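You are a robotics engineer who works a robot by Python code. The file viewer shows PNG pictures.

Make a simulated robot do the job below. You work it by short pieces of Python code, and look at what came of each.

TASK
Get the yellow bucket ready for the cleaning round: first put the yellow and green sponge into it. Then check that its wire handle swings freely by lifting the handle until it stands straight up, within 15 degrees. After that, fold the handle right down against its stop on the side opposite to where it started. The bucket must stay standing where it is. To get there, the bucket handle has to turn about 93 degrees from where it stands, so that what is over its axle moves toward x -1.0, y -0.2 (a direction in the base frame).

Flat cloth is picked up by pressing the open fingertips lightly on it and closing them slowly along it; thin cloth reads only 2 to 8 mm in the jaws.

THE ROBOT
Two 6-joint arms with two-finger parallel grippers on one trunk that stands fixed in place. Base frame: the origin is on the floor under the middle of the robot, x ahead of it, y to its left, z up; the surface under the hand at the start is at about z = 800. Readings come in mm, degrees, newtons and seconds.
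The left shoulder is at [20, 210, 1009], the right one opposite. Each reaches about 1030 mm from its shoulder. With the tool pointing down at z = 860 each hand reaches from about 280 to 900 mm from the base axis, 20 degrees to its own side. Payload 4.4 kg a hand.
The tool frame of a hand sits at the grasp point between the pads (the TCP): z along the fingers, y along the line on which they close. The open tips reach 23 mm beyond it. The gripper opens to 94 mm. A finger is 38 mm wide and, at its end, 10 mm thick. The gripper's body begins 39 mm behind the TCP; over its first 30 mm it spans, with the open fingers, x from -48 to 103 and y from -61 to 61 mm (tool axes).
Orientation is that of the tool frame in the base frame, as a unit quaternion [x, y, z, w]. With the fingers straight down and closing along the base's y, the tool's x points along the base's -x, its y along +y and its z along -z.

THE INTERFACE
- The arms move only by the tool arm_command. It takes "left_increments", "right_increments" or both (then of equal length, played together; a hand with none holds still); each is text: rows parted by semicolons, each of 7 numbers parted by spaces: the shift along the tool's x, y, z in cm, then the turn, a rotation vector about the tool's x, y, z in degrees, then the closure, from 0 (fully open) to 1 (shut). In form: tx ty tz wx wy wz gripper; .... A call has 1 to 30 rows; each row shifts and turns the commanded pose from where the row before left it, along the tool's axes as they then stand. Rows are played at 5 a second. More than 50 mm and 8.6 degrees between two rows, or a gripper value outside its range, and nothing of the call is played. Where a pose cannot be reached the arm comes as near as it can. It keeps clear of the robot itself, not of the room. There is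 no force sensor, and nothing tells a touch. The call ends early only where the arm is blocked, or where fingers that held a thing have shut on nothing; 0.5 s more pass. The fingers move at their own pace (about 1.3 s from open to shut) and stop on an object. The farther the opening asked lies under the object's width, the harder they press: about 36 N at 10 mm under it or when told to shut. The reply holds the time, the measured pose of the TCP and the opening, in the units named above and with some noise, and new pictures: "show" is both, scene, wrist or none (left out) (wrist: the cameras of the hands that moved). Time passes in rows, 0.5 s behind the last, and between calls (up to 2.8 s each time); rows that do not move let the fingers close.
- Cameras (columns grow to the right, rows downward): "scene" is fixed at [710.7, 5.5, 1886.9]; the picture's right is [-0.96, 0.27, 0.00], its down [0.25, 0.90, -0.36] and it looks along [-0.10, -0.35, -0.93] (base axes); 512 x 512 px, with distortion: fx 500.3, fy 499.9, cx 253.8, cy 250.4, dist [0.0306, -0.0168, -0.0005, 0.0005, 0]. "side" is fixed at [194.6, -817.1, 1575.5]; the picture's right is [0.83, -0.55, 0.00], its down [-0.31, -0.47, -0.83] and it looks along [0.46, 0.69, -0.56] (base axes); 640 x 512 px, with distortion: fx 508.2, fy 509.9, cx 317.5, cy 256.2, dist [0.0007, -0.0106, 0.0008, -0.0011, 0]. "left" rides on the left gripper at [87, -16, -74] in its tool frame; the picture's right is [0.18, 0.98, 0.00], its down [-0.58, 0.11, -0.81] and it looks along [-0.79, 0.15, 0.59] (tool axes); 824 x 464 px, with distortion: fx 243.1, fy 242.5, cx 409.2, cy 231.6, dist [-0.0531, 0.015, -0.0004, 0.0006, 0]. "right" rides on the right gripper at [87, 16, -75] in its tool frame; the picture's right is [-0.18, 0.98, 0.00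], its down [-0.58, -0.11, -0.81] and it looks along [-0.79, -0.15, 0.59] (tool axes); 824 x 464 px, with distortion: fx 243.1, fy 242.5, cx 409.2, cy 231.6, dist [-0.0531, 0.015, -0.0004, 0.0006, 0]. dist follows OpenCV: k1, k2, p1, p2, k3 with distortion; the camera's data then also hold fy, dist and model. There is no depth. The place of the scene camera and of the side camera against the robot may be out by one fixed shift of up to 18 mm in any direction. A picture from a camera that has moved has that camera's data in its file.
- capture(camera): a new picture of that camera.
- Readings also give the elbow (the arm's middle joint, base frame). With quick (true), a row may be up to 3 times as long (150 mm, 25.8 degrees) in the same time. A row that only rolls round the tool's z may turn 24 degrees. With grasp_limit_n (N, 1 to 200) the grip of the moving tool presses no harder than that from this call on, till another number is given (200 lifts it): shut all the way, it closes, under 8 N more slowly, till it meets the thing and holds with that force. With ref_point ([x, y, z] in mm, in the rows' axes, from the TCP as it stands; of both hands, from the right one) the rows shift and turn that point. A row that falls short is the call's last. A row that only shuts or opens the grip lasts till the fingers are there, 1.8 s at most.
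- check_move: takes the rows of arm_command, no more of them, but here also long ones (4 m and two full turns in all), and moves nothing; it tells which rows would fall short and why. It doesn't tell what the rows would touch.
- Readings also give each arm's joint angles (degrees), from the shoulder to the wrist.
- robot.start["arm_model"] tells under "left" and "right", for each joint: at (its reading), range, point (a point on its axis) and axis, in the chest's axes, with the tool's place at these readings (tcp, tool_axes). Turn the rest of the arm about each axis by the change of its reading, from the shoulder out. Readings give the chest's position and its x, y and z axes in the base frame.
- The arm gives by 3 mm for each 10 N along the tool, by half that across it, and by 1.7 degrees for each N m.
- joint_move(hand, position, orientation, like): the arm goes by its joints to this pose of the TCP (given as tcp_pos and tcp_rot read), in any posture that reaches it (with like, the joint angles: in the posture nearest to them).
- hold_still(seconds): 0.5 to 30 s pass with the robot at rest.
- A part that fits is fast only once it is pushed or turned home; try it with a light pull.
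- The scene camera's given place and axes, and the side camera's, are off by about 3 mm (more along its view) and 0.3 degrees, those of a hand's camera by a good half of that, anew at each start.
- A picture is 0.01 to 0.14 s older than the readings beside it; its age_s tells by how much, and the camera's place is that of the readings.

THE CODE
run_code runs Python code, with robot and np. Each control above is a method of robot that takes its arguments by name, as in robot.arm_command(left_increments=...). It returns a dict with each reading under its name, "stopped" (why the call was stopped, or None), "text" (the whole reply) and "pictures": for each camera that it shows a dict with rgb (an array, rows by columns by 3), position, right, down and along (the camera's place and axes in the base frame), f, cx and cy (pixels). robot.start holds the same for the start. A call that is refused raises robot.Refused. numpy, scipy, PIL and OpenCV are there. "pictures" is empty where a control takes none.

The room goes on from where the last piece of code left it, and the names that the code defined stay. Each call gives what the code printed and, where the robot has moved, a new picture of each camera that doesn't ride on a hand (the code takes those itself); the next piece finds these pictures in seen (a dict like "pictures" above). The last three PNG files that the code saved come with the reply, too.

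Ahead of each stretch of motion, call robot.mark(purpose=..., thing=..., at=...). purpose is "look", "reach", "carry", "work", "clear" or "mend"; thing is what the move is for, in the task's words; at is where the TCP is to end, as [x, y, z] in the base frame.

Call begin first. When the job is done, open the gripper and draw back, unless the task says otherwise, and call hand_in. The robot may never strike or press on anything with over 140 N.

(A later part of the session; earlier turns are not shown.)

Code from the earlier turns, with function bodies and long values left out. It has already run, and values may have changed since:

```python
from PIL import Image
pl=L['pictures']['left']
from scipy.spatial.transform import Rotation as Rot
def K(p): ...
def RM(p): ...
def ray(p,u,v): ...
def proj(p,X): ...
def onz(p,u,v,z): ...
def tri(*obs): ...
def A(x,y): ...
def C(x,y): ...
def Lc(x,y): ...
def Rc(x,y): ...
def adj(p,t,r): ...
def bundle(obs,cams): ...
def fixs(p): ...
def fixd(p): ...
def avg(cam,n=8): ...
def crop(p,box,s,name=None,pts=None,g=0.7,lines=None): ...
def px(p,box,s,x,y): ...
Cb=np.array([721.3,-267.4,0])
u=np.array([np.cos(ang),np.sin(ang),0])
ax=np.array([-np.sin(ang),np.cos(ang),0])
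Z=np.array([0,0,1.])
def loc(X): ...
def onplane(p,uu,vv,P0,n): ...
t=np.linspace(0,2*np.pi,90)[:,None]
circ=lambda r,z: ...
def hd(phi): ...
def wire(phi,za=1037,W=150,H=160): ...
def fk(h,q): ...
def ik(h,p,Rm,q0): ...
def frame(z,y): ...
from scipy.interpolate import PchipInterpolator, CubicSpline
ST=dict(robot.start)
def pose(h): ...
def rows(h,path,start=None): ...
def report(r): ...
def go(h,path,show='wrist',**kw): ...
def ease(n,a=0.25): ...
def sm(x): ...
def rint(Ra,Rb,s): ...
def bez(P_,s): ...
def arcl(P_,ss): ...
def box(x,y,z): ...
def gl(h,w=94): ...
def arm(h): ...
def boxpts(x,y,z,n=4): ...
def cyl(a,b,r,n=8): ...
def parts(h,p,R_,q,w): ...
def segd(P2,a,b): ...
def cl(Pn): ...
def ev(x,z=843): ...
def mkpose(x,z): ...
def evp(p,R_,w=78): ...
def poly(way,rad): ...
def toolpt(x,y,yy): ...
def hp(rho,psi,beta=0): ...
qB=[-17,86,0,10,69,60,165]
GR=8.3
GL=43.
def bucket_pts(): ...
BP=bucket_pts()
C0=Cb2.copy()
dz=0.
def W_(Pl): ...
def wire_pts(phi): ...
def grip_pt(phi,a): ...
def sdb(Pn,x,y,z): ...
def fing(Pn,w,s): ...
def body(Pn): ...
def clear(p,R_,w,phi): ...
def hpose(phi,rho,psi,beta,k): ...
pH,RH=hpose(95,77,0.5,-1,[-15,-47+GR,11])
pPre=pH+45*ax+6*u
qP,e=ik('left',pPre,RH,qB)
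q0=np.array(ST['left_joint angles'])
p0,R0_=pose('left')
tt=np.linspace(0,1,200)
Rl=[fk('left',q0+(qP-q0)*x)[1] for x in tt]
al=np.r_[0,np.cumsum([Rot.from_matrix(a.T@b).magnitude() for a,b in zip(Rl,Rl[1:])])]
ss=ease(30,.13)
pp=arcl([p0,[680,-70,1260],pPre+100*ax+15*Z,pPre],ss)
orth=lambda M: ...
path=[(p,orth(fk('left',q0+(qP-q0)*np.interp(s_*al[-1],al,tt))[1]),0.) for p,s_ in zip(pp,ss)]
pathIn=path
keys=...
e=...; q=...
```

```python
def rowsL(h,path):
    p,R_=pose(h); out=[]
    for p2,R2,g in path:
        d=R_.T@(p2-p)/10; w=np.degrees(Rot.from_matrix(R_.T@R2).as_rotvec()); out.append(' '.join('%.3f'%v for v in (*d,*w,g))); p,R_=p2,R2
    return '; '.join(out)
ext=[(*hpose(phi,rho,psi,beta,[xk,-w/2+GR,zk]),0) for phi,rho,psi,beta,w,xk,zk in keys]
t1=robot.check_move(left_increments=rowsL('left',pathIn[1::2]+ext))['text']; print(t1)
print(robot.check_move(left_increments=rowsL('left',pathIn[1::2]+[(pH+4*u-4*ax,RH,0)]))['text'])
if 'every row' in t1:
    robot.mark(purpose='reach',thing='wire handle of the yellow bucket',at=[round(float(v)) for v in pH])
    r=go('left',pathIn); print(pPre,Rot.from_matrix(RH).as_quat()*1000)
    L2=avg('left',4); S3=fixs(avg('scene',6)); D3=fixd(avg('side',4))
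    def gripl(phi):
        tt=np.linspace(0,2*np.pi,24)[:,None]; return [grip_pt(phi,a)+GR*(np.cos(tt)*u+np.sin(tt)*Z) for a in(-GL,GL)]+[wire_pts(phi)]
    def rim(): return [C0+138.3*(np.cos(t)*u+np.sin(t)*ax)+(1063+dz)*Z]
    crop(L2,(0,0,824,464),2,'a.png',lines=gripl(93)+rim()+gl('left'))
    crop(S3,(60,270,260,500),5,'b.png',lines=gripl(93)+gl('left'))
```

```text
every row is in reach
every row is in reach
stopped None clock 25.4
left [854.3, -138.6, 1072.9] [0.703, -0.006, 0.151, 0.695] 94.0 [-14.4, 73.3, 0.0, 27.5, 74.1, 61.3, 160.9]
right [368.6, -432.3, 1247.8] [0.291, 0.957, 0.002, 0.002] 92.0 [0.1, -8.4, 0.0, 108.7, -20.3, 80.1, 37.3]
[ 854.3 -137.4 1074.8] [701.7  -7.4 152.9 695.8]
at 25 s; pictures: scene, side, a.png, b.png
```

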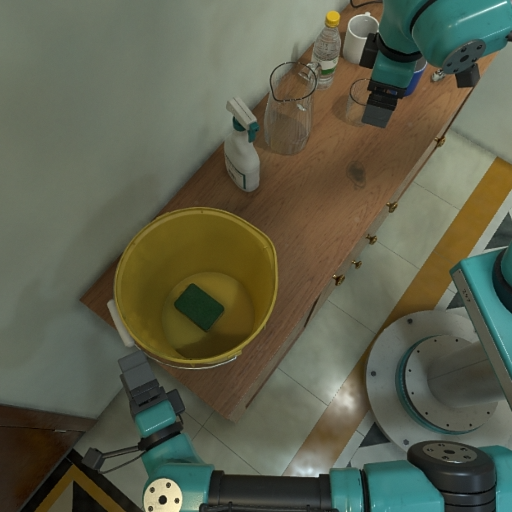

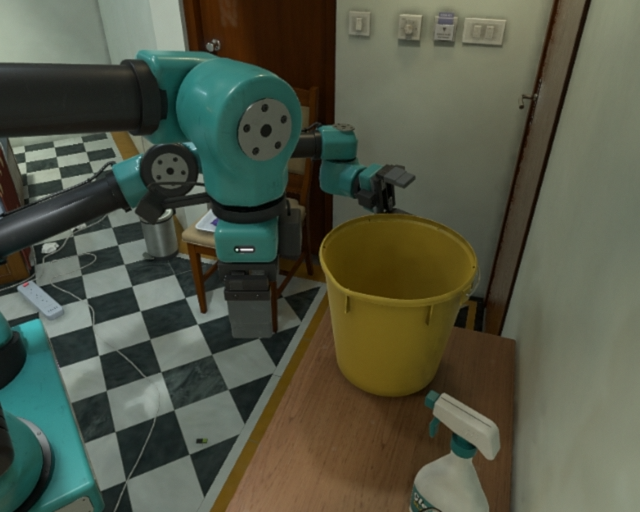

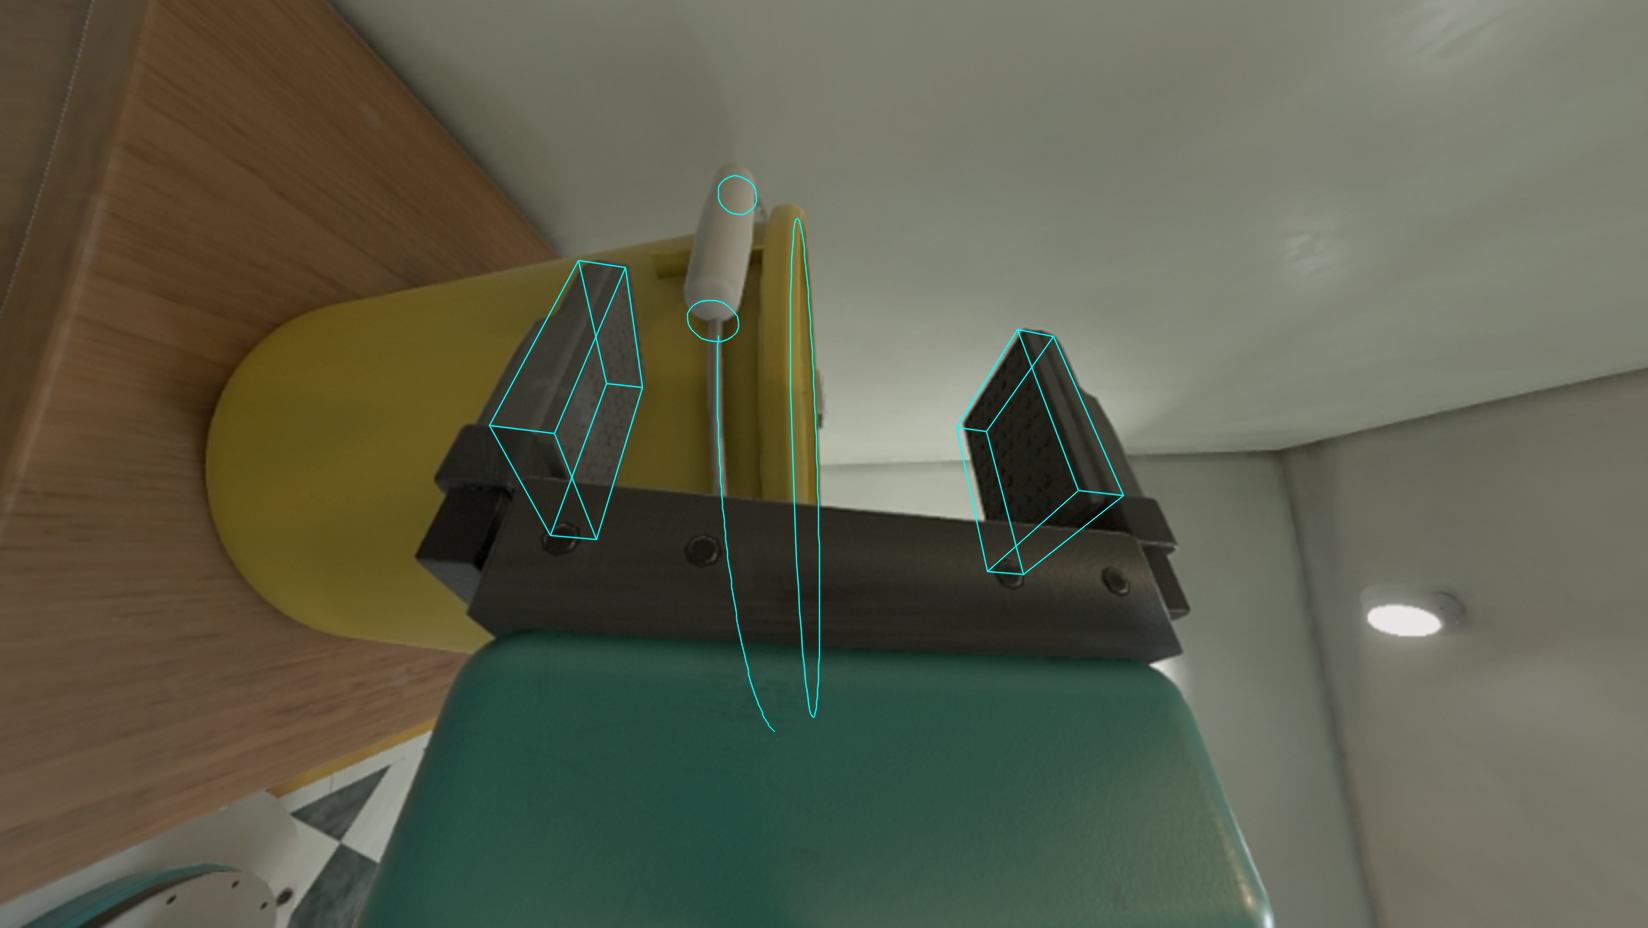

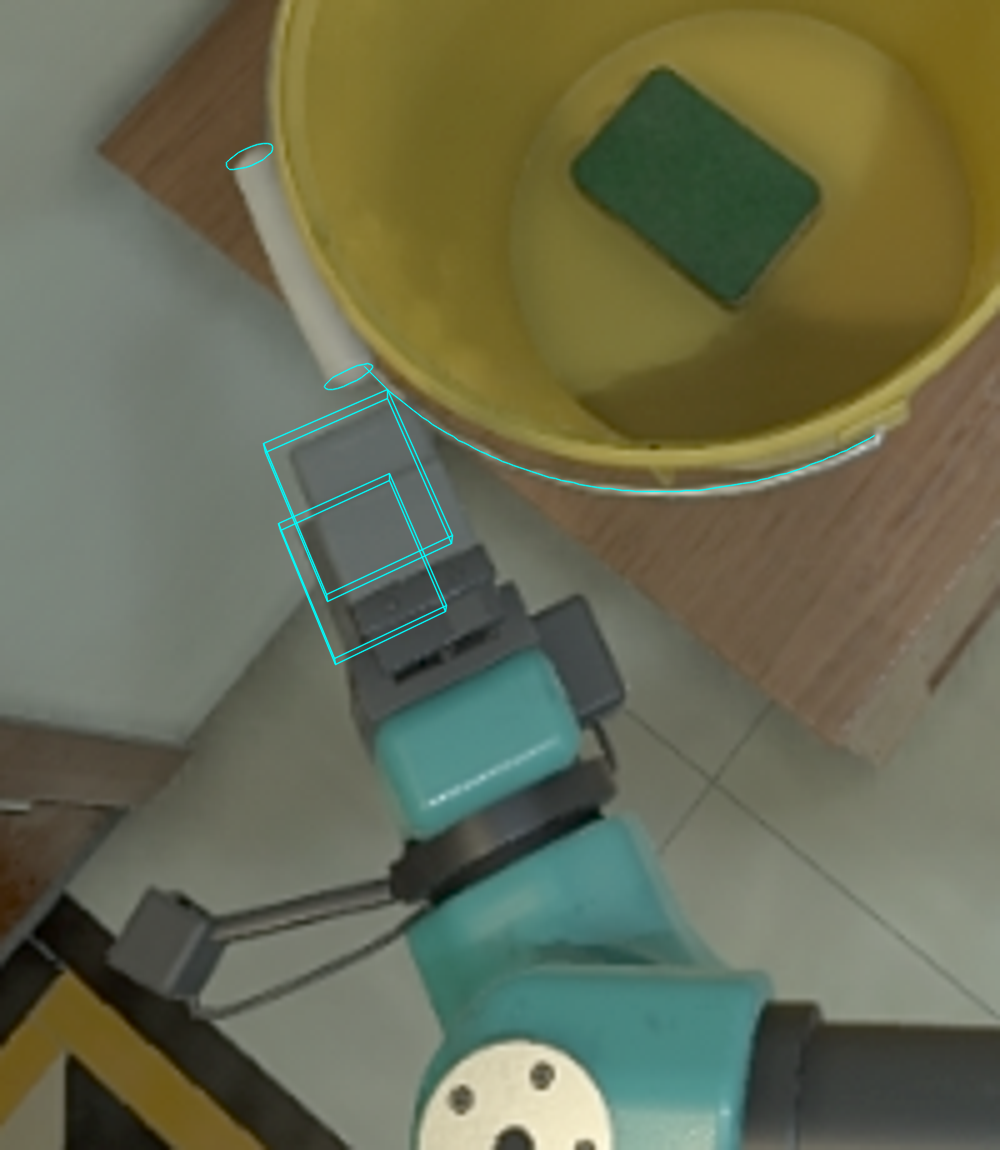

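```python
crop(L2,(300,60,440,260),6,'a.png',g=.6)
a=crop(S3,(105,335,195,425),10,g=.55); Image.fromarray(a).save('b.png')
crop(D3,(350,150,430,225),10,'c.png',g=.55,lines=gl('left'));
```

```text
at 25 s; pictures: a.png, b.png, c.png
```

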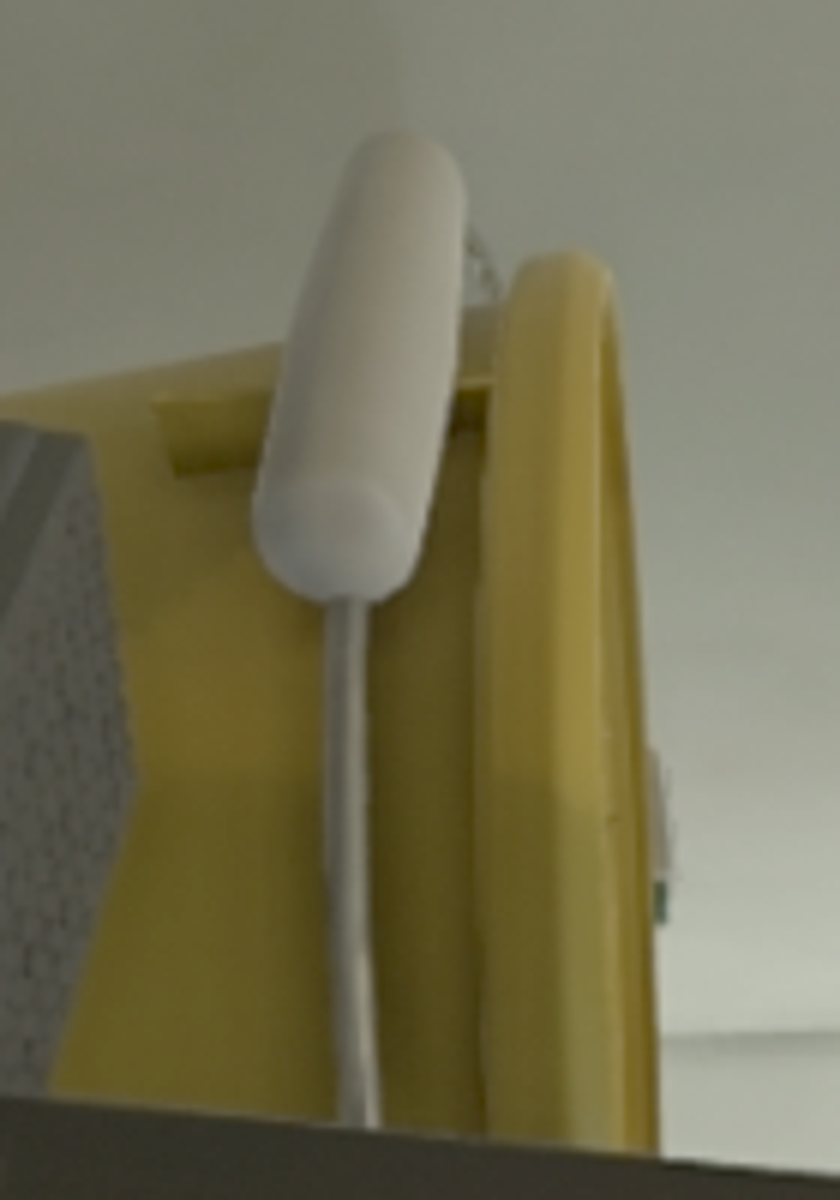

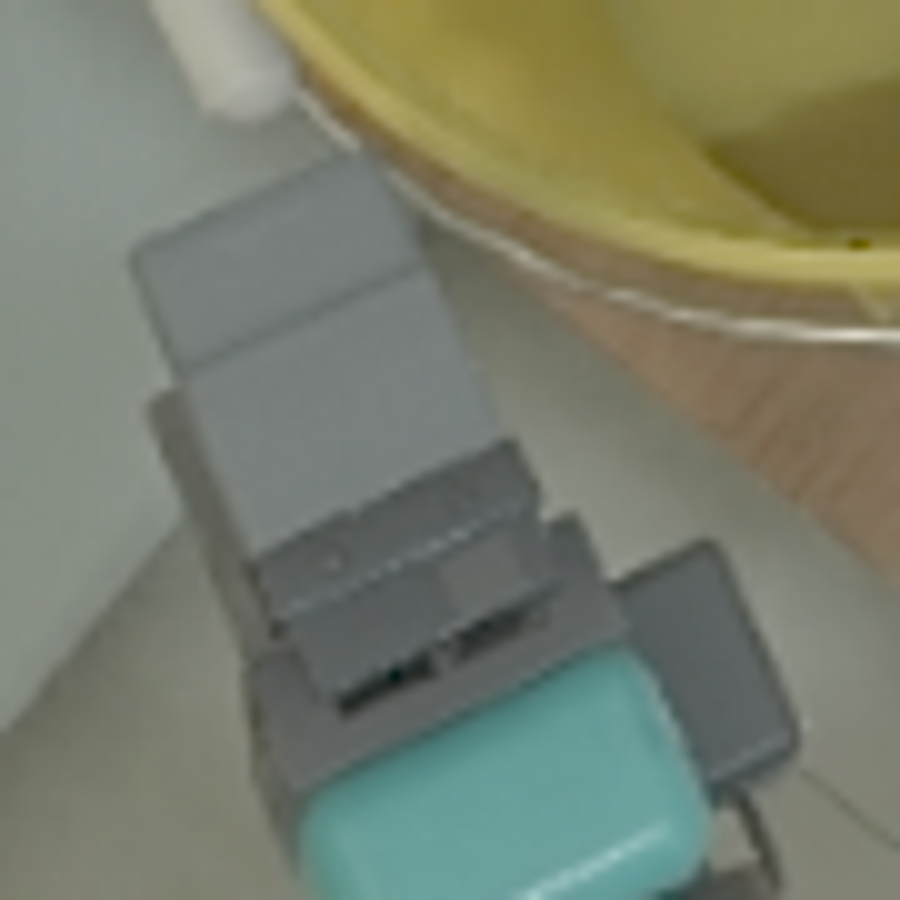

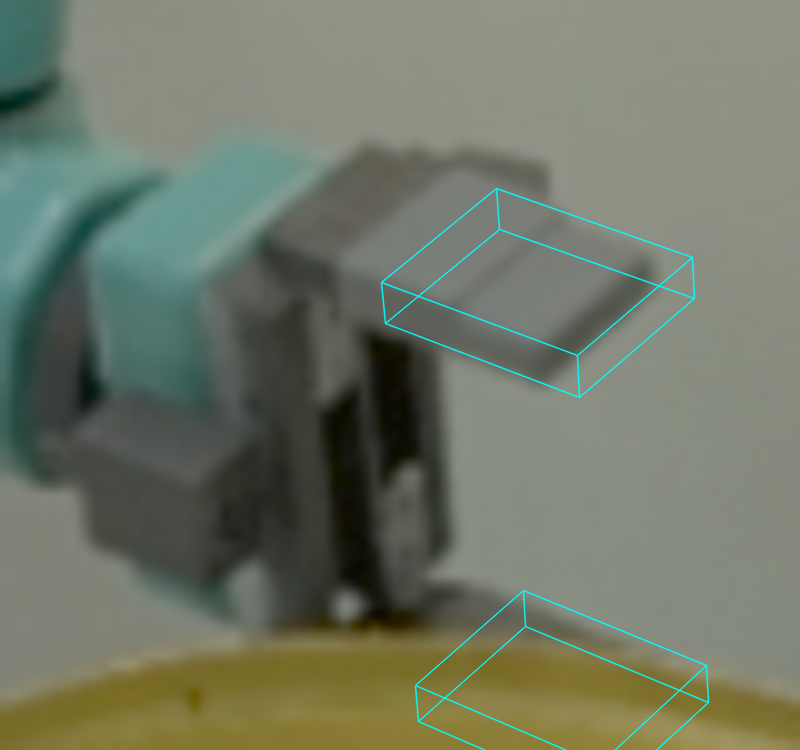

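```python
p,R_=pose('left'); offs=[]
for a,b,k in [((130,262),(655,258),(18.5,56,23)),((367,152),(538,355),(-18.5,56,23)),((185,378),(565,215),(19,59,2)),((425,265),(450,310),(-19,59,2))]:
    Xt,rs=tri(px(S3,(105,335),10,*a),px(D3,(350,150),10,*b)); offs.append(p+R_@np.array(k)-Xt); print(offs[-1],rs)
off=np.mean(offs,0); print(off)
S3c=adj(S3,off,[0,0,0]); 
e,rs=tri(px(S3c,(95,270),12,425,890),px(L2,(300,60),6,337,548)); print(e,rs,loc(e-off))
for nm,c in [('box front',(712,538)),('box back',(802,742))]:
    print(nm,R_.T@(onplane(*px(S3c,(105,335),10,*c),p+17*R_[:,1],R_[:,1])-p))
D3c=adj(D3,off,[0,0,0])
for nm,c in [('box top',(200,480)),('box bottom',(205,590))]:
    print(nm,R_.T@(onplane(*px(D3c,(350,150),10,*c),p-47*R_[:,0],R_[:,0])-p))
C0=Cb+[off[0],off[1],0]; dz=off[2]
def ring(r_,z): return C0+r_*(np.cos(t)*u+np.sin(t)*ax)+(z+dz)*Z
crop(L2,(80,60,440,340),4,'a.png',g=.6,lines=gripl(93)+rim()+[ring(102,802),W_(np.array([[134,0,1020],[134,0,1055.]]))]+gl('left'));
```

```text
[ 5.7 -5.1 -0.2] [0.7, 0.7]
[ 6.  -5.  -0.3] [0.1, 0.1]
[ 7.1 -4.2 -0.8] [0.1, 0.1]
[ 6.3 -4.1 -1. ] [0.3, 0.3]
[ 6.3 -4.6 -0.6]
[ 859.5 -201.  1038.6] [0.4, 0.4] [ 144.1   40.8 1039.2]
box front [-45.9  17.  -45.2]
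box back [-45.6  17.  -78.7]
box top [-47.   17.8 -43.7]
box bottom [-47.  -11.8 -45.9]
at 25 s; pictures: a.png
```

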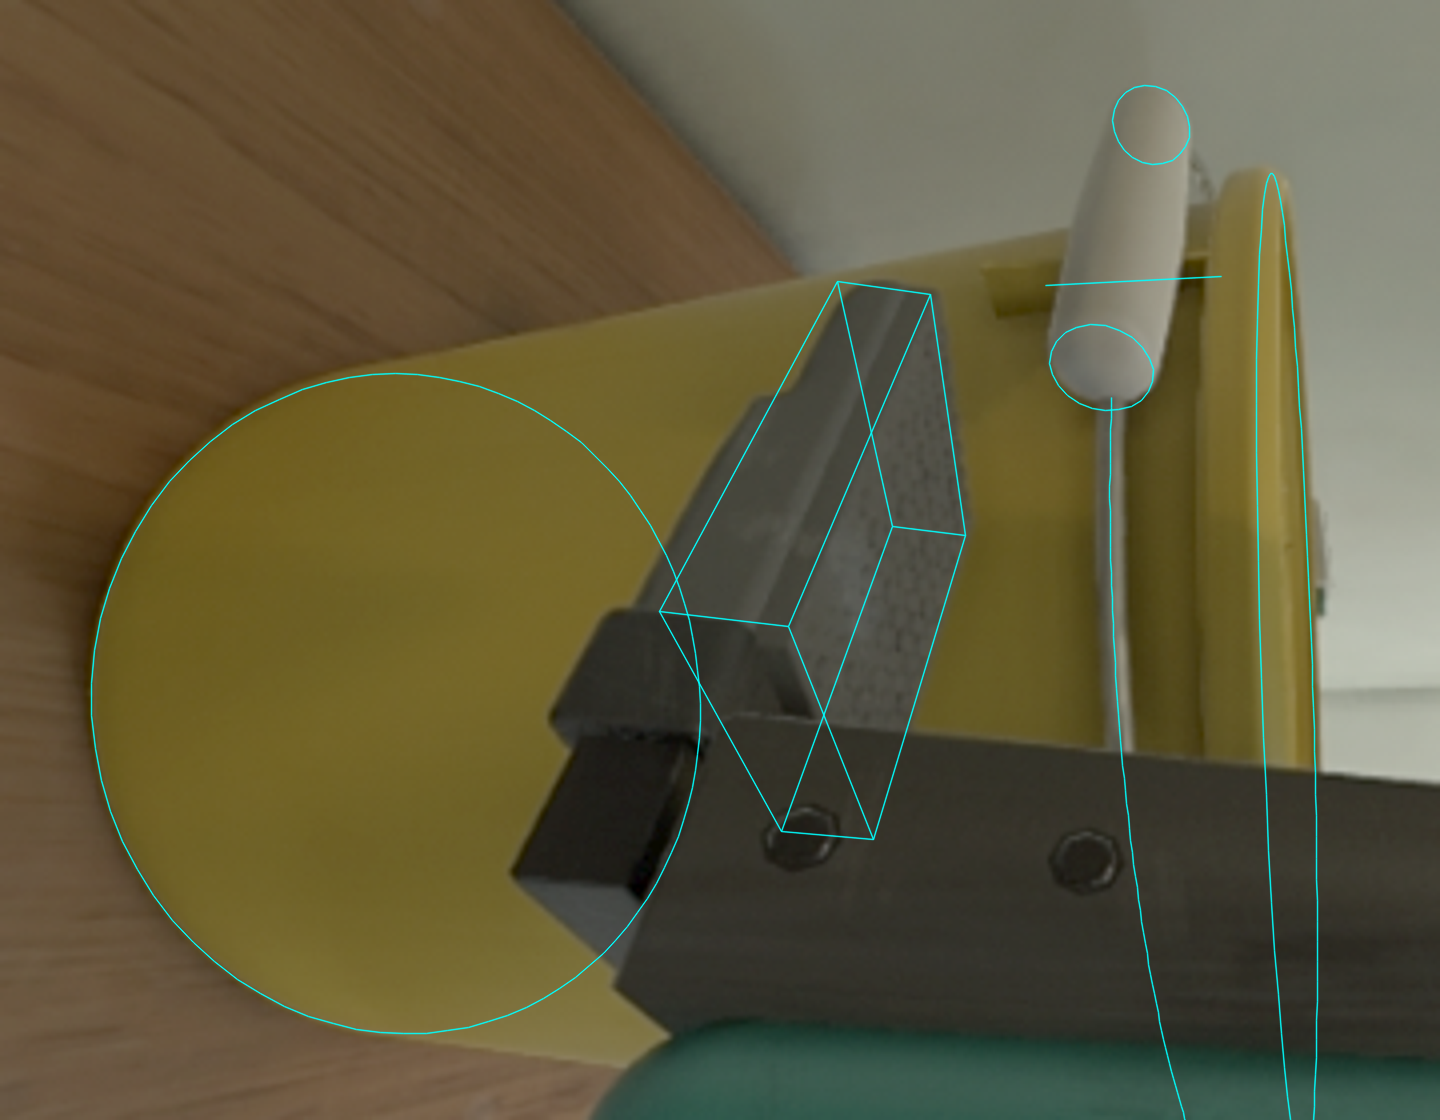

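```python
GL=41.; GR=8.6
BP=np.vstack([BP]+[np.array([[139*np.cos(np.radians(d)),139*np.sin(np.radians(d)),z] for z in range(1008,1056,4)]) for d in (0,60,120,180)])
tt_=np.radians(np.arange(-30,210,0.7)); BP=np.vstack([BP,np.c_[138.5*np.cos(tt_),138.5*np.sin(tt_),np.full_like(tt_,1051)]])
def body(Pn): return min(sdb(Pn,(-25.5,25.5),(-50,50),(-57,-39)),sdb(Pn,(-28,28),(-50,50),(-92,-57)),sdb(Pn,(-47.5,-25),(-17,17),(-80,-45)),sdb(Pn,(-37,37),(-37,37),(-177,-92)),sdb(Pn,(25,112),(-32,0),(-100,-62)))
res=[]
for rho in (68,70,72,74,76,78,80,82):
  for psi in (-4,-3,-2,-1,0,1):
    for beta in (-6,-4,-2,0,2):
      for xk in (-15,-16.5):
        w=94;k=[xk,-w/2+GR,10]
        q,e=ik('left',*hpose(94.5,rho,psi,beta,k),qB)
        if e>.1 or q[3]<11 or q[6]>168.5: continue
        c=np.min([clear(*hpose(ph,rho,psi,beta,k),w,min(ph,93)) for ph in (94.5,93,89,85,82,79,75)],0)
        res.append((round(c.min(),1),rho,psi,beta,xk,c,q))
res.sort(key=lambda x:-x[0])
for x in res[:12]: print(*x)
for x in [x for x in res if x[4]==-15][:6]: print(*x)
```

```text
4.2 82 -4 -4 -16.5 [ 5.9 52.7  4.2  4.5] [-17.1  78.9   0.   19.3  77.6  55.7 166.6]
4.1 82 -3 -4 -15 [ 4.4 52.5  4.1  4.4] [-17.1  79.5   0.   17.8  76.8  56.8 167.8]
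3.8 78 -2 -2 -16.5 [ 6.5 51.8  3.8  4.4] [-17.5  80.1   0.   15.6  73.4  57.6 167.1]
3.8 80 -2 -4 -16.5 [ 6.  52.   5.5  3.8] [-17.1  81.    0.   14.3  75.4  58.4 168.3]
3.6 80 -3 -2 -16.5 [ 6.2 52.8  3.6  5.4] [-17.5  79.3   0.   17.5  74.3  56.2 167.7]
3.5 76 -1 -2 -16.5 [ 6.7 50.9  4.   3.5] [-17.6  81.    0.   13.4  72.4  59.  166.7]
3.5 80 -3 -4 -16.5 [ 6.2 51.8  4.4  3.5] [-17.1  79.7   0.   17.3  76.8  57.  166. ]
3.4 76 0 -2 -15 [ 5.  50.6  4.   3.4] [-17.6  82.    0.   11.1  71.4  60.3 168.3]
3.4 80 -2 -4 -15 [ 4.7 51.5  4.4  3.4] [-17.1  80.4   0.   15.7  75.9  58.2 167.3]
3.3 82 -4 -2 -16.5 [ 5.8 53.7  3.3  6.5] [-17.5  78.5   0.   19.3  75.   54.9 168.5]
3.2 74 0 0 -16.5 [ 6.8 51.1  3.2  4.4] [-18.1  81.4   0.   11.7  69.1  59.5 167.7]
3.2 76 -1 0 -16.5 [ 6.7 52.   3.2  5.4] [-18.   80.5   0.   14.   70.1  58.1 168.1]
4.1 82 -3 -4 -15 [ 4.4 52.5  4.1  4.4] [-17.1  79.5   0.   17.8  76.8  56.8 167.8]
3.4 76 0 -2 -15 [ 5.  50.6  4.   3.4] [-17.6  82.    0.   11.1  71.4  60.3 168.3]
3.4 80 -2 -4 -15 [ 4.7 51.5  4.4  3.4] [-17.1  80.4   0.   15.7  75.9  58.2 167.3]
3.0 80 -3 -4 -15 [ 4.9 51.2  3.4  3. ] [-17.1  79.2   0.   18.5  77.2  56.9 165.3]
2.9 76 -1 -2 -15 [ 5.2 50.4  2.9  3. ] [-17.6  80.4   0.   14.9  72.9  58.7 165.8]
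2.9 82 -4 -4 -15 [ 4.6 52.2  2.9  4.1] [-17.1  78.4   0.   20.3  78.1  55.5 165.9]
at 25 s; pictures: none, as the robot has not moved
```

```python
pH,RH=hpose(94.5,80,-3,-3,[-15.5,-47+GR,10]); p0,R0_=pose('left'); print(pH,Rot.from_matrix(RH).as_quat()*1000)
path=[(p0+(pH-p0)*s_,rint(R0_,RH,s_),0.) for s_ in ease(6,.4)]
for p,R_,g in path: print(clear(p,R_,94,93))
t1=robot.check_move(left_increments=rows('left',path))['text']; print(t1)
def look(phi,wbox=(200,40,600,340),sbox=(90,280,210,420),ssc=8):
    global Lw,Sw,Dw
    Lw=avg('left',3); Sw=adj(fixs(avg('scene',4)),off,[0,0,0]); Dw=adj(fixd(avg('side',3)),off,[0,0,0])
    w=ST['left_width']; p,R_=pose('left'); print('grip end in tool',R_.T@(grip_pt(phi,GL)-p),'clear',clear(p,R_,w,phi))
    crop(Lw,wbox,3,'a.png',g=.6,lines=gripl(phi)+gl('left',w))
    crop(Sw,sbox,ssc,'b.png',g=.6,lines=gripl(phi)+gl('left',w)+rim())
if 'every row' in t1:
    robot.mark(purpose='reach',thing='wire handle of the yellow bucket',at=[round(float(v)) for v in pH])
    go('left',path); look(93)
```

```text
[ 864.7 -186.5 1074.4] [684.7  29.5 157.2 711. ]
[35.5 51.5 41.6 35.5]
[31.3 51.6 34.1 28. ]
[25.5 52.2 22.9 16.9]
[20.8 52.5 12.1  7.2]
[18.4 52.2  5.4  4.3]
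[17.8 51.9  3.2  4.2]
every row is in reach
stopped None clock 27.0
left [862.8, -183.8, 1075.3] [0.684, 0.029, 0.158, 0.712] 94.0 [-17.2, 78.7, 0.0, 18.9, 76.2, 56.5, 165.8]
right [368.7, -432.4, 1247.8] [0.291, 0.957, 0.002, 0.002] 92.0 [0.1, -8.4, 0.0, 108.7, -20.3, 80.1, 37.3]
grip end in tool [-13.8 -36.   13.2] clear [17.1 52.8  4.5  4.9]
at 27 s; pictures: scene, side, a.png, b.png
```

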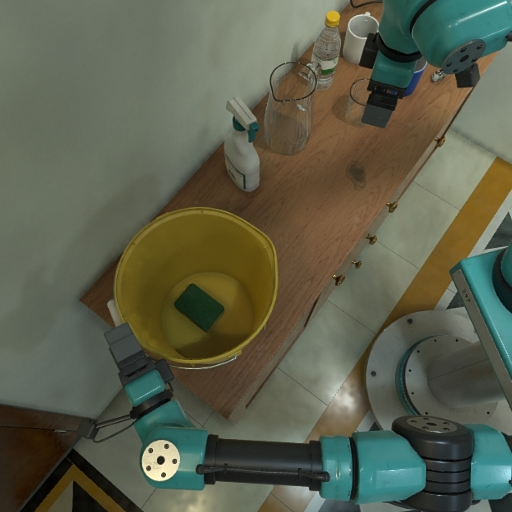

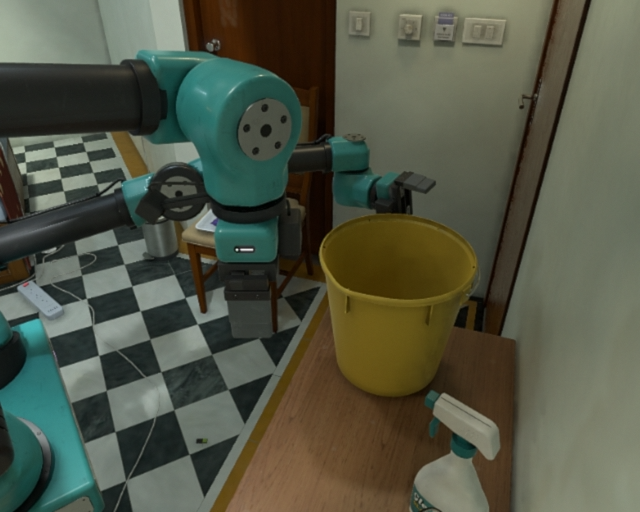

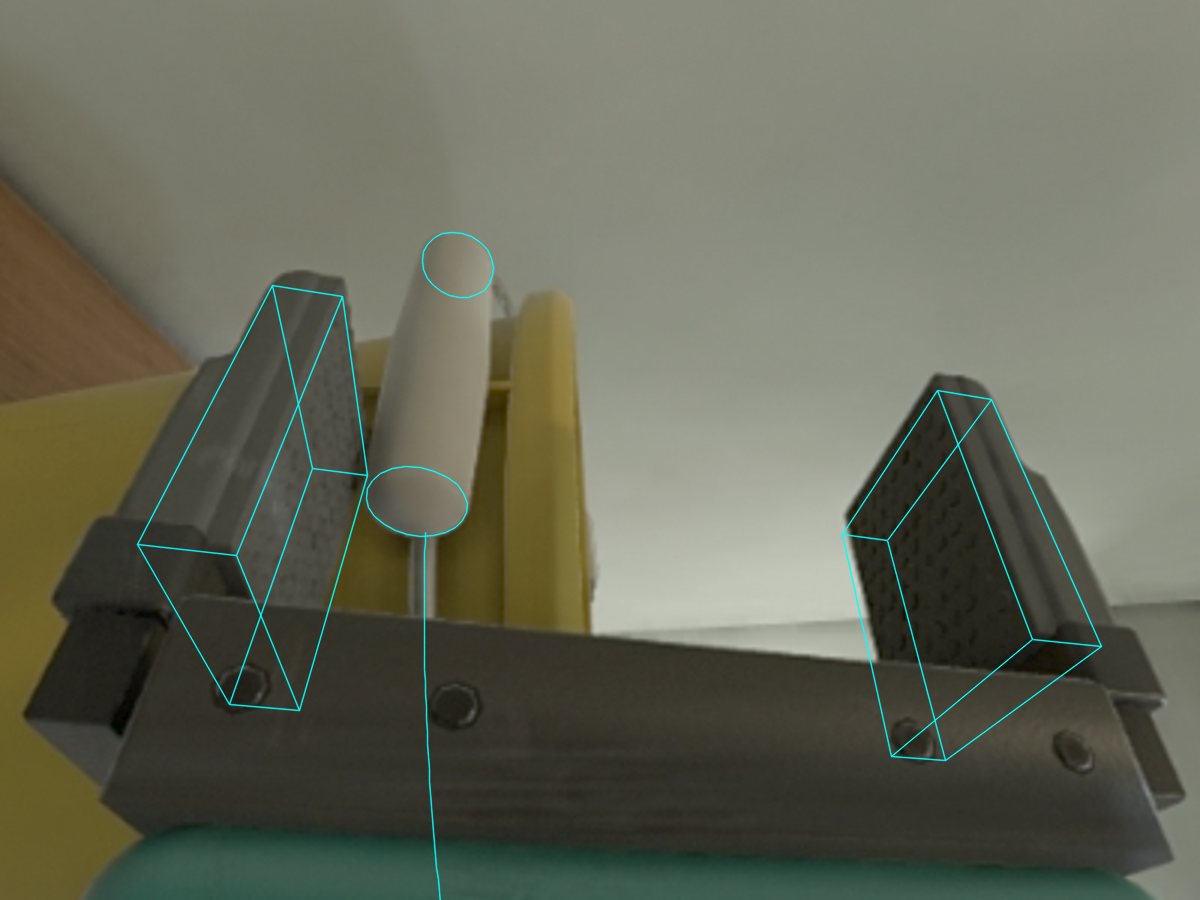

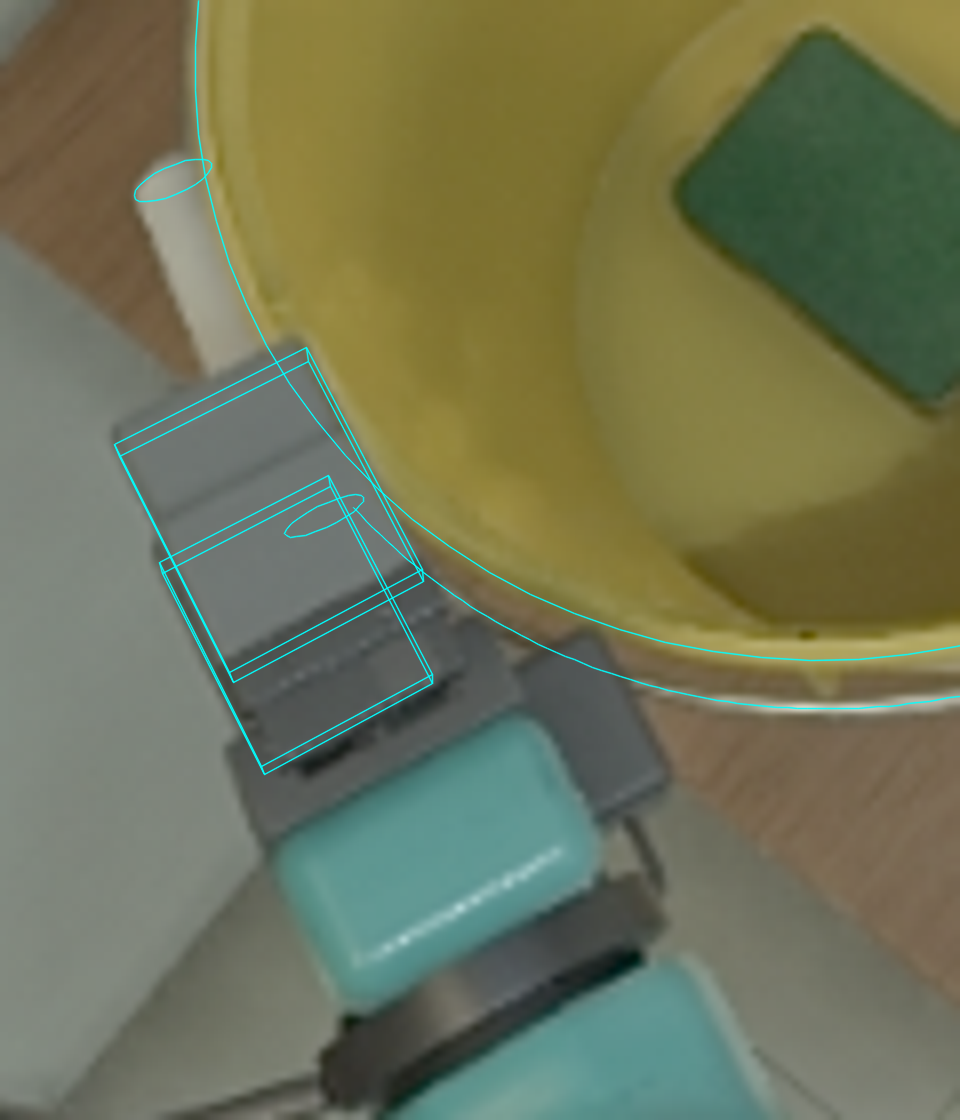

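```python
pS_=np.array(robot.start['left_tcp_pos']); RS_=Rot.from_quat(robot.start['left_tcp_rot']).as_matrix()
camT=RS_.T@(pl['position']-pS_); camR=RS_.T@RM(pl).T
def settle():
    c=avg('left',4); R_=RM(c).T@camR.T; p=c['position']-R_@camT
    ST['left_tcp_pos']=p; ST['left_tcp_rot']=Rot.from_matrix(R_).as_quat(); return p,R_
p0,R0_=settle(); print(p0,pH,np.degrees(Rot.from_matrix(R0_.T@RH).as_rotvec()))
keys=np.array([[94.5,80,-3,-3,94,-15.5,10],[80,73,-2,-1.5,94,-15.5,10],[62,60,1,0,94,-13.5,8],[45,45,6,0,68,-12,6],[20,20,12,0,26,-10,3],[0,0,16,0,24,-8,1]])
kf=PchipInterpolator(-keys[:,0],keys[:,1:])
def kp(phi):
    rho,psi,beta,w,xk,zk=kf(-phi); return (*hpose(phi,rho,psi,beta,[xk,-w/2+GR,zk]),1-w/94)
q=ST['left_joint angles']
for ph in (94.5,92,89,86,83,80,76,70,62,55,45,35,25,15,0):
    p,R_,g=kp(ph); q,e=ik('left',p,R_,q); print(ph,p,q,round(e,1),clear(p,R_,94*(1-g),min(93,ph)))
path=[kp(94.5+(62-94.5)*s_) for s_ in ease(9,.3)]
t1=robot.check_move(left_increments=rows('left',path))['text']; print(t1)
if 'every row' in t1 and np.linalg.norm(p0-pH)<3:
    robot.mark(purpose='work',thing='wire handle of the yellow bucket',at=[round(float(v)) for v in kp(0)[0]])
    go('left',path); 
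    crop(robot.capture(camera='left')['pictures']['left'],(0,0,824,464),1,'a.png',lines=gripl(62))
```

```text
[ 862.5 -185.8 1075.2] [ 864.7 -186.5 1074.4] [ 0.2  0.  -0.1]
94.5 [ 864.7 -186.5 1074.4] [-17.3  79.1   0.   18.2  75.8  56.5 166.3] 0.0 [17.8 51.9  3.2  4.2]
92 [ 864.4 -186.8 1080.9] [-17.5  78.9   0.   17.8  75.   56.5 166.4] 0.0 [18.2 57.8  3.8  8.2]
89 [ 863.6 -187.2 1088.7] [-17.8  78.5   0.   17.3  74.2  56.6 166.3] 0.0 [13.  64.8  4.4  9.8]
86 [ 862.4 -187.8 1096.5] [-18.1  78.1   0.   17.1  73.3  56.7 165.9] 0.0 [ 8.2 71.7  6.2 11.1]
83 [ 860.7 -188.4 1104.2] [-18.4  77.6   0.   17.1  72.6  56.8 165.3] 0.0 [ 7.3 78.5 10.7 12.4]
80 [ 858.6 -189.1 1111.9] [-18.7  76.9   0.   17.4  72.   56.9 164.3] 0.0 [ 6.4 85.2 16.5 13.3]
76 [ 854.8 -190.6 1122. ] [-19.2  75.9   0.   18.2  71.2  57.  162.6] 0.0 [ 7.3 93.8 22.5 13.5]
70 [ 847.3 -193.7 1136.3] [-19.9  74.    0.   20.1  70.1  57.  159.2] 0.0 [ 13.6 105.9  26.1  13.3]
62 [ 834.6 -198.3 1153.9] [-20.9  71.4   0.   23.2  69.   57.2 153.5] 0.0 [ 28.6 120.7  37.2  13. ]
55 [ 823.5 -202.1 1165. ] [-21.7  69.7   0.   25.1  67.7  58.  148.5] 0.0 [ 43.5 126.4  47.7  13.5]
45 [ 808.7 -207.2 1175.1] [-22.8  67.6   0.   27.5  64.9  58.9 141. ] 0.0 [ 63.8 126.   60.6   7.4]
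35 [ 793.5 -212.3 1182.9] [-24.1  65.    0.   31.5  62.3  58.2 132.2] 0.0 [ 84.  124.9  73.8   3.5]
25 [ 777.1 -217.5 1189.6] [-25.6  61.9   0.   36.6  59.8  56.  122.7] 0.0 [102.8 125.8  86.4   4.5]
15 [ 754.  -223.9 1196.2] [-27.4  57.7   0.   44.   57.9  51.9 112.7] 0.0 [118.6 132.5  97.3   5.4]
0 [ 715.7 -233.9 1198.6] [-30.5  51.8   0.   55.7  56.5  43.4  97.2] 0.0 [134.  133.4 107.6   6.3]
every row is in reach
stopped None clock 29.1
left [836.4, -198.4, 1152.0] [0.701, -0.115, 0.25, 0.658] 94.0 [-20.9, 72.0, 0.0, 21.7, 68.4, 57.6, 154.4]
right [368.7, -432.3, 1247.8] [0.291, 0.957, 0.002, 0.002] 92.0 [0.1, -8.4, 0.0, 108.7, -20.3, 80.1, 37.3]
at 29 s; pictures: scene, side, a.png
```

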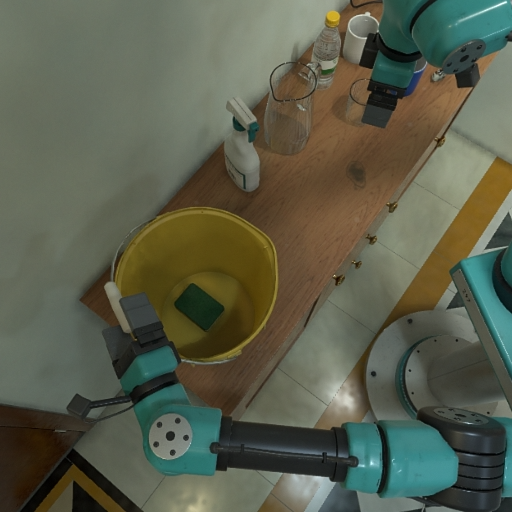

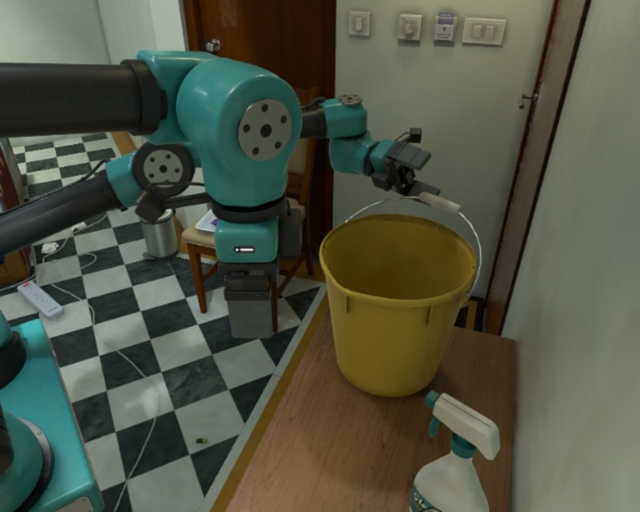

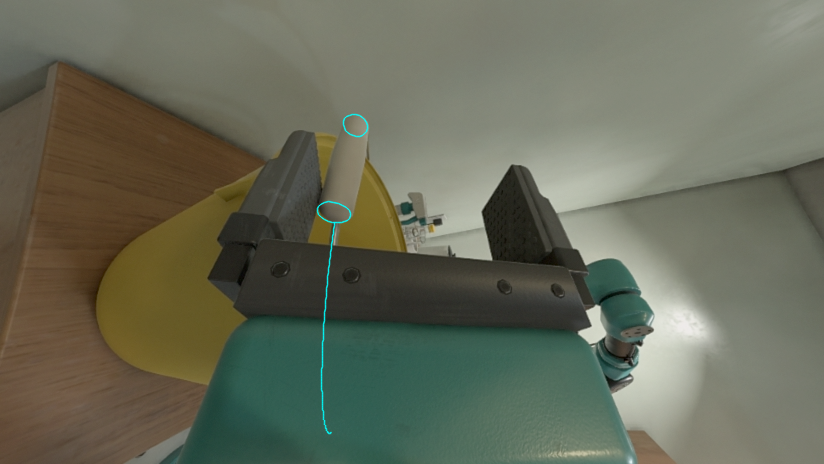

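```python
p0,R0_=settle(); print(p0,path[-1][0])
keys=np.array([[80,73,-2,-1.5,94,-15.5,10],[62,60,1,0,94,-13.5,8],[45,45,7.5,0,68,-13,7.5],[20,20,14,0,26,-11,4],[0,0,17,0,24,-9,2]])
kf=PchipInterpolator(-keys[:,0],keys[:,1:])
phs=[62*(1-s_) for s_ in ease(14,.25)]; path=[kp(ph) for ph in phs]
path=[(p,R_,(1-24/94) if g>1-29/94 else g) for p,R_,g in path]
q=ST['left_joint angles']
for ph,(p,R_,g) in zip(phs,path):
    q,e=ik('left',p,R_,q); print(round(ph),round(94*(1-g)),q,round(e,1),clear(p,R_,94*(1-g),ph))
t1=robot.check_move(left_increments=rows('left',path))['text']; print(t1)
if 'every row' in t1:
    robot.mark(purpose='work',thing='wire handle of the yellow bucket',at=[round(float(v)) for v in path[-1][0]])
    go('left',path); report(robot.hold_still(seconds=1.0)); print(settle()[0],path[-1][0])
    look(0,sbox=(90,170,300,400),ssc=5); crop(Dw,(290,110,500,410),4,'c.png',lines=gripl(0)+rim())
```

```text
[ 835.9 -196.8 1154.6] [ 834.6 -198.3 1153.9]
61 94 [-21.   71.1   0.   23.5  68.8  57.3 152.9] 0.0 [ 30.3 122.1  38.7  13.1]
59 92 [-21.3  70.5   0.   24.   68.3  57.7 151.3] 0.0 [ 35.8 125.   42.9  13.6]
54 86 [-21.8  70.    0.   24.1  66.7  58.8 149. ] 0.0 [ 45.2 126.9  49.3  14.8]
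49 75 [-22.4  69.3   0.   24.1  64.3  60.4 145.9] 0.0 [ 57.4 127.   57.2  11.3]
43 64 [-23.2  68.    0.   25.7  62.3  60.8 141.5] 0.0 [ 69.8 127.7  65.8   8.5]
37 52 [-24.   66.4   0.   28.1  60.4  60.4 136.5] 0.0 [ 81.8 127.2  73.7   7.3]
31 40 [-24.9  64.6   0.   30.9  58.5  59.5 131.2] 0.0 [ 93.5 126.7  81.8   7.8]
25 30 [-25.8  62.5   0.   34.5  56.9  57.7 125.6] 0.0 [104.5 128.1  88.9   8.2]
19 24 [-26.9  59.9   0.   39.2  55.7  55.1 119.6] 0.0 [114.9 131.7  95.4   8.5]
13 24 [-28.1  57.2   0.   44.3  54.9  51.9 113.4] 0.0 [123.3 135.6 101.5   8.7]
8 24 [-29.3  54.8   0.   49.2  54.4  48.5 107.4] 0.0 [129.9 137.4 106.1   8.8]
3 24 [-30.1  53.1   0.   52.7  54.4  45.8 102.7] 0.0 [133.6 137.3 108.5   8.8]
1 24 [-30.6  52.1   0.   54.8  54.6  44.1  99.8] 0.0 [135.3 135.9 109.6   8.7]
0 24 [-30.7  51.8   0.   55.5  54.7  43.5  98.8] 0.0 [135.8 135.3 109.5   8.7]
every row is in reach
stopped None clock 32.2
left [715.6, -235.6, 1199.0] [0.631, -0.498, 0.465, 0.371] 23.9 [-30.9, 51.8, 0.0, 55.4, 54.5, 42.9, 99.5]
right [368.6, -432.4, 1247.8] [0.291, 0.957, 0.002, 0.002] 92.0 [0.1, -8.4, 0.0, 108.7, -20.3, 80.1, 37.3]
stopped None clock 33.2
left [716.0, -235.3, 1198.8] [0.631, -0.499, 0.464, 0.372] 23.9 [-30.9, 51.9, 0.0, 55.3, 54.5, 43.0, 99.7]
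right [368.7, -432.3, 1247.8] [0.291, 0.957, 0.002, 0.002] 92.0 [0.1, -8.4, 0.0, 108.7, -20.3, 80.1, 37.3]
[ 715.2 -234.9 1199.5] [ 715.6 -233.4 1199.8]
grip end in tool [-9.1 -4.2  0.6] clear [135.8 135.5 109.7   7.6]
at 33 s; pictures: scene, side, a.png, b.png, c.png
```

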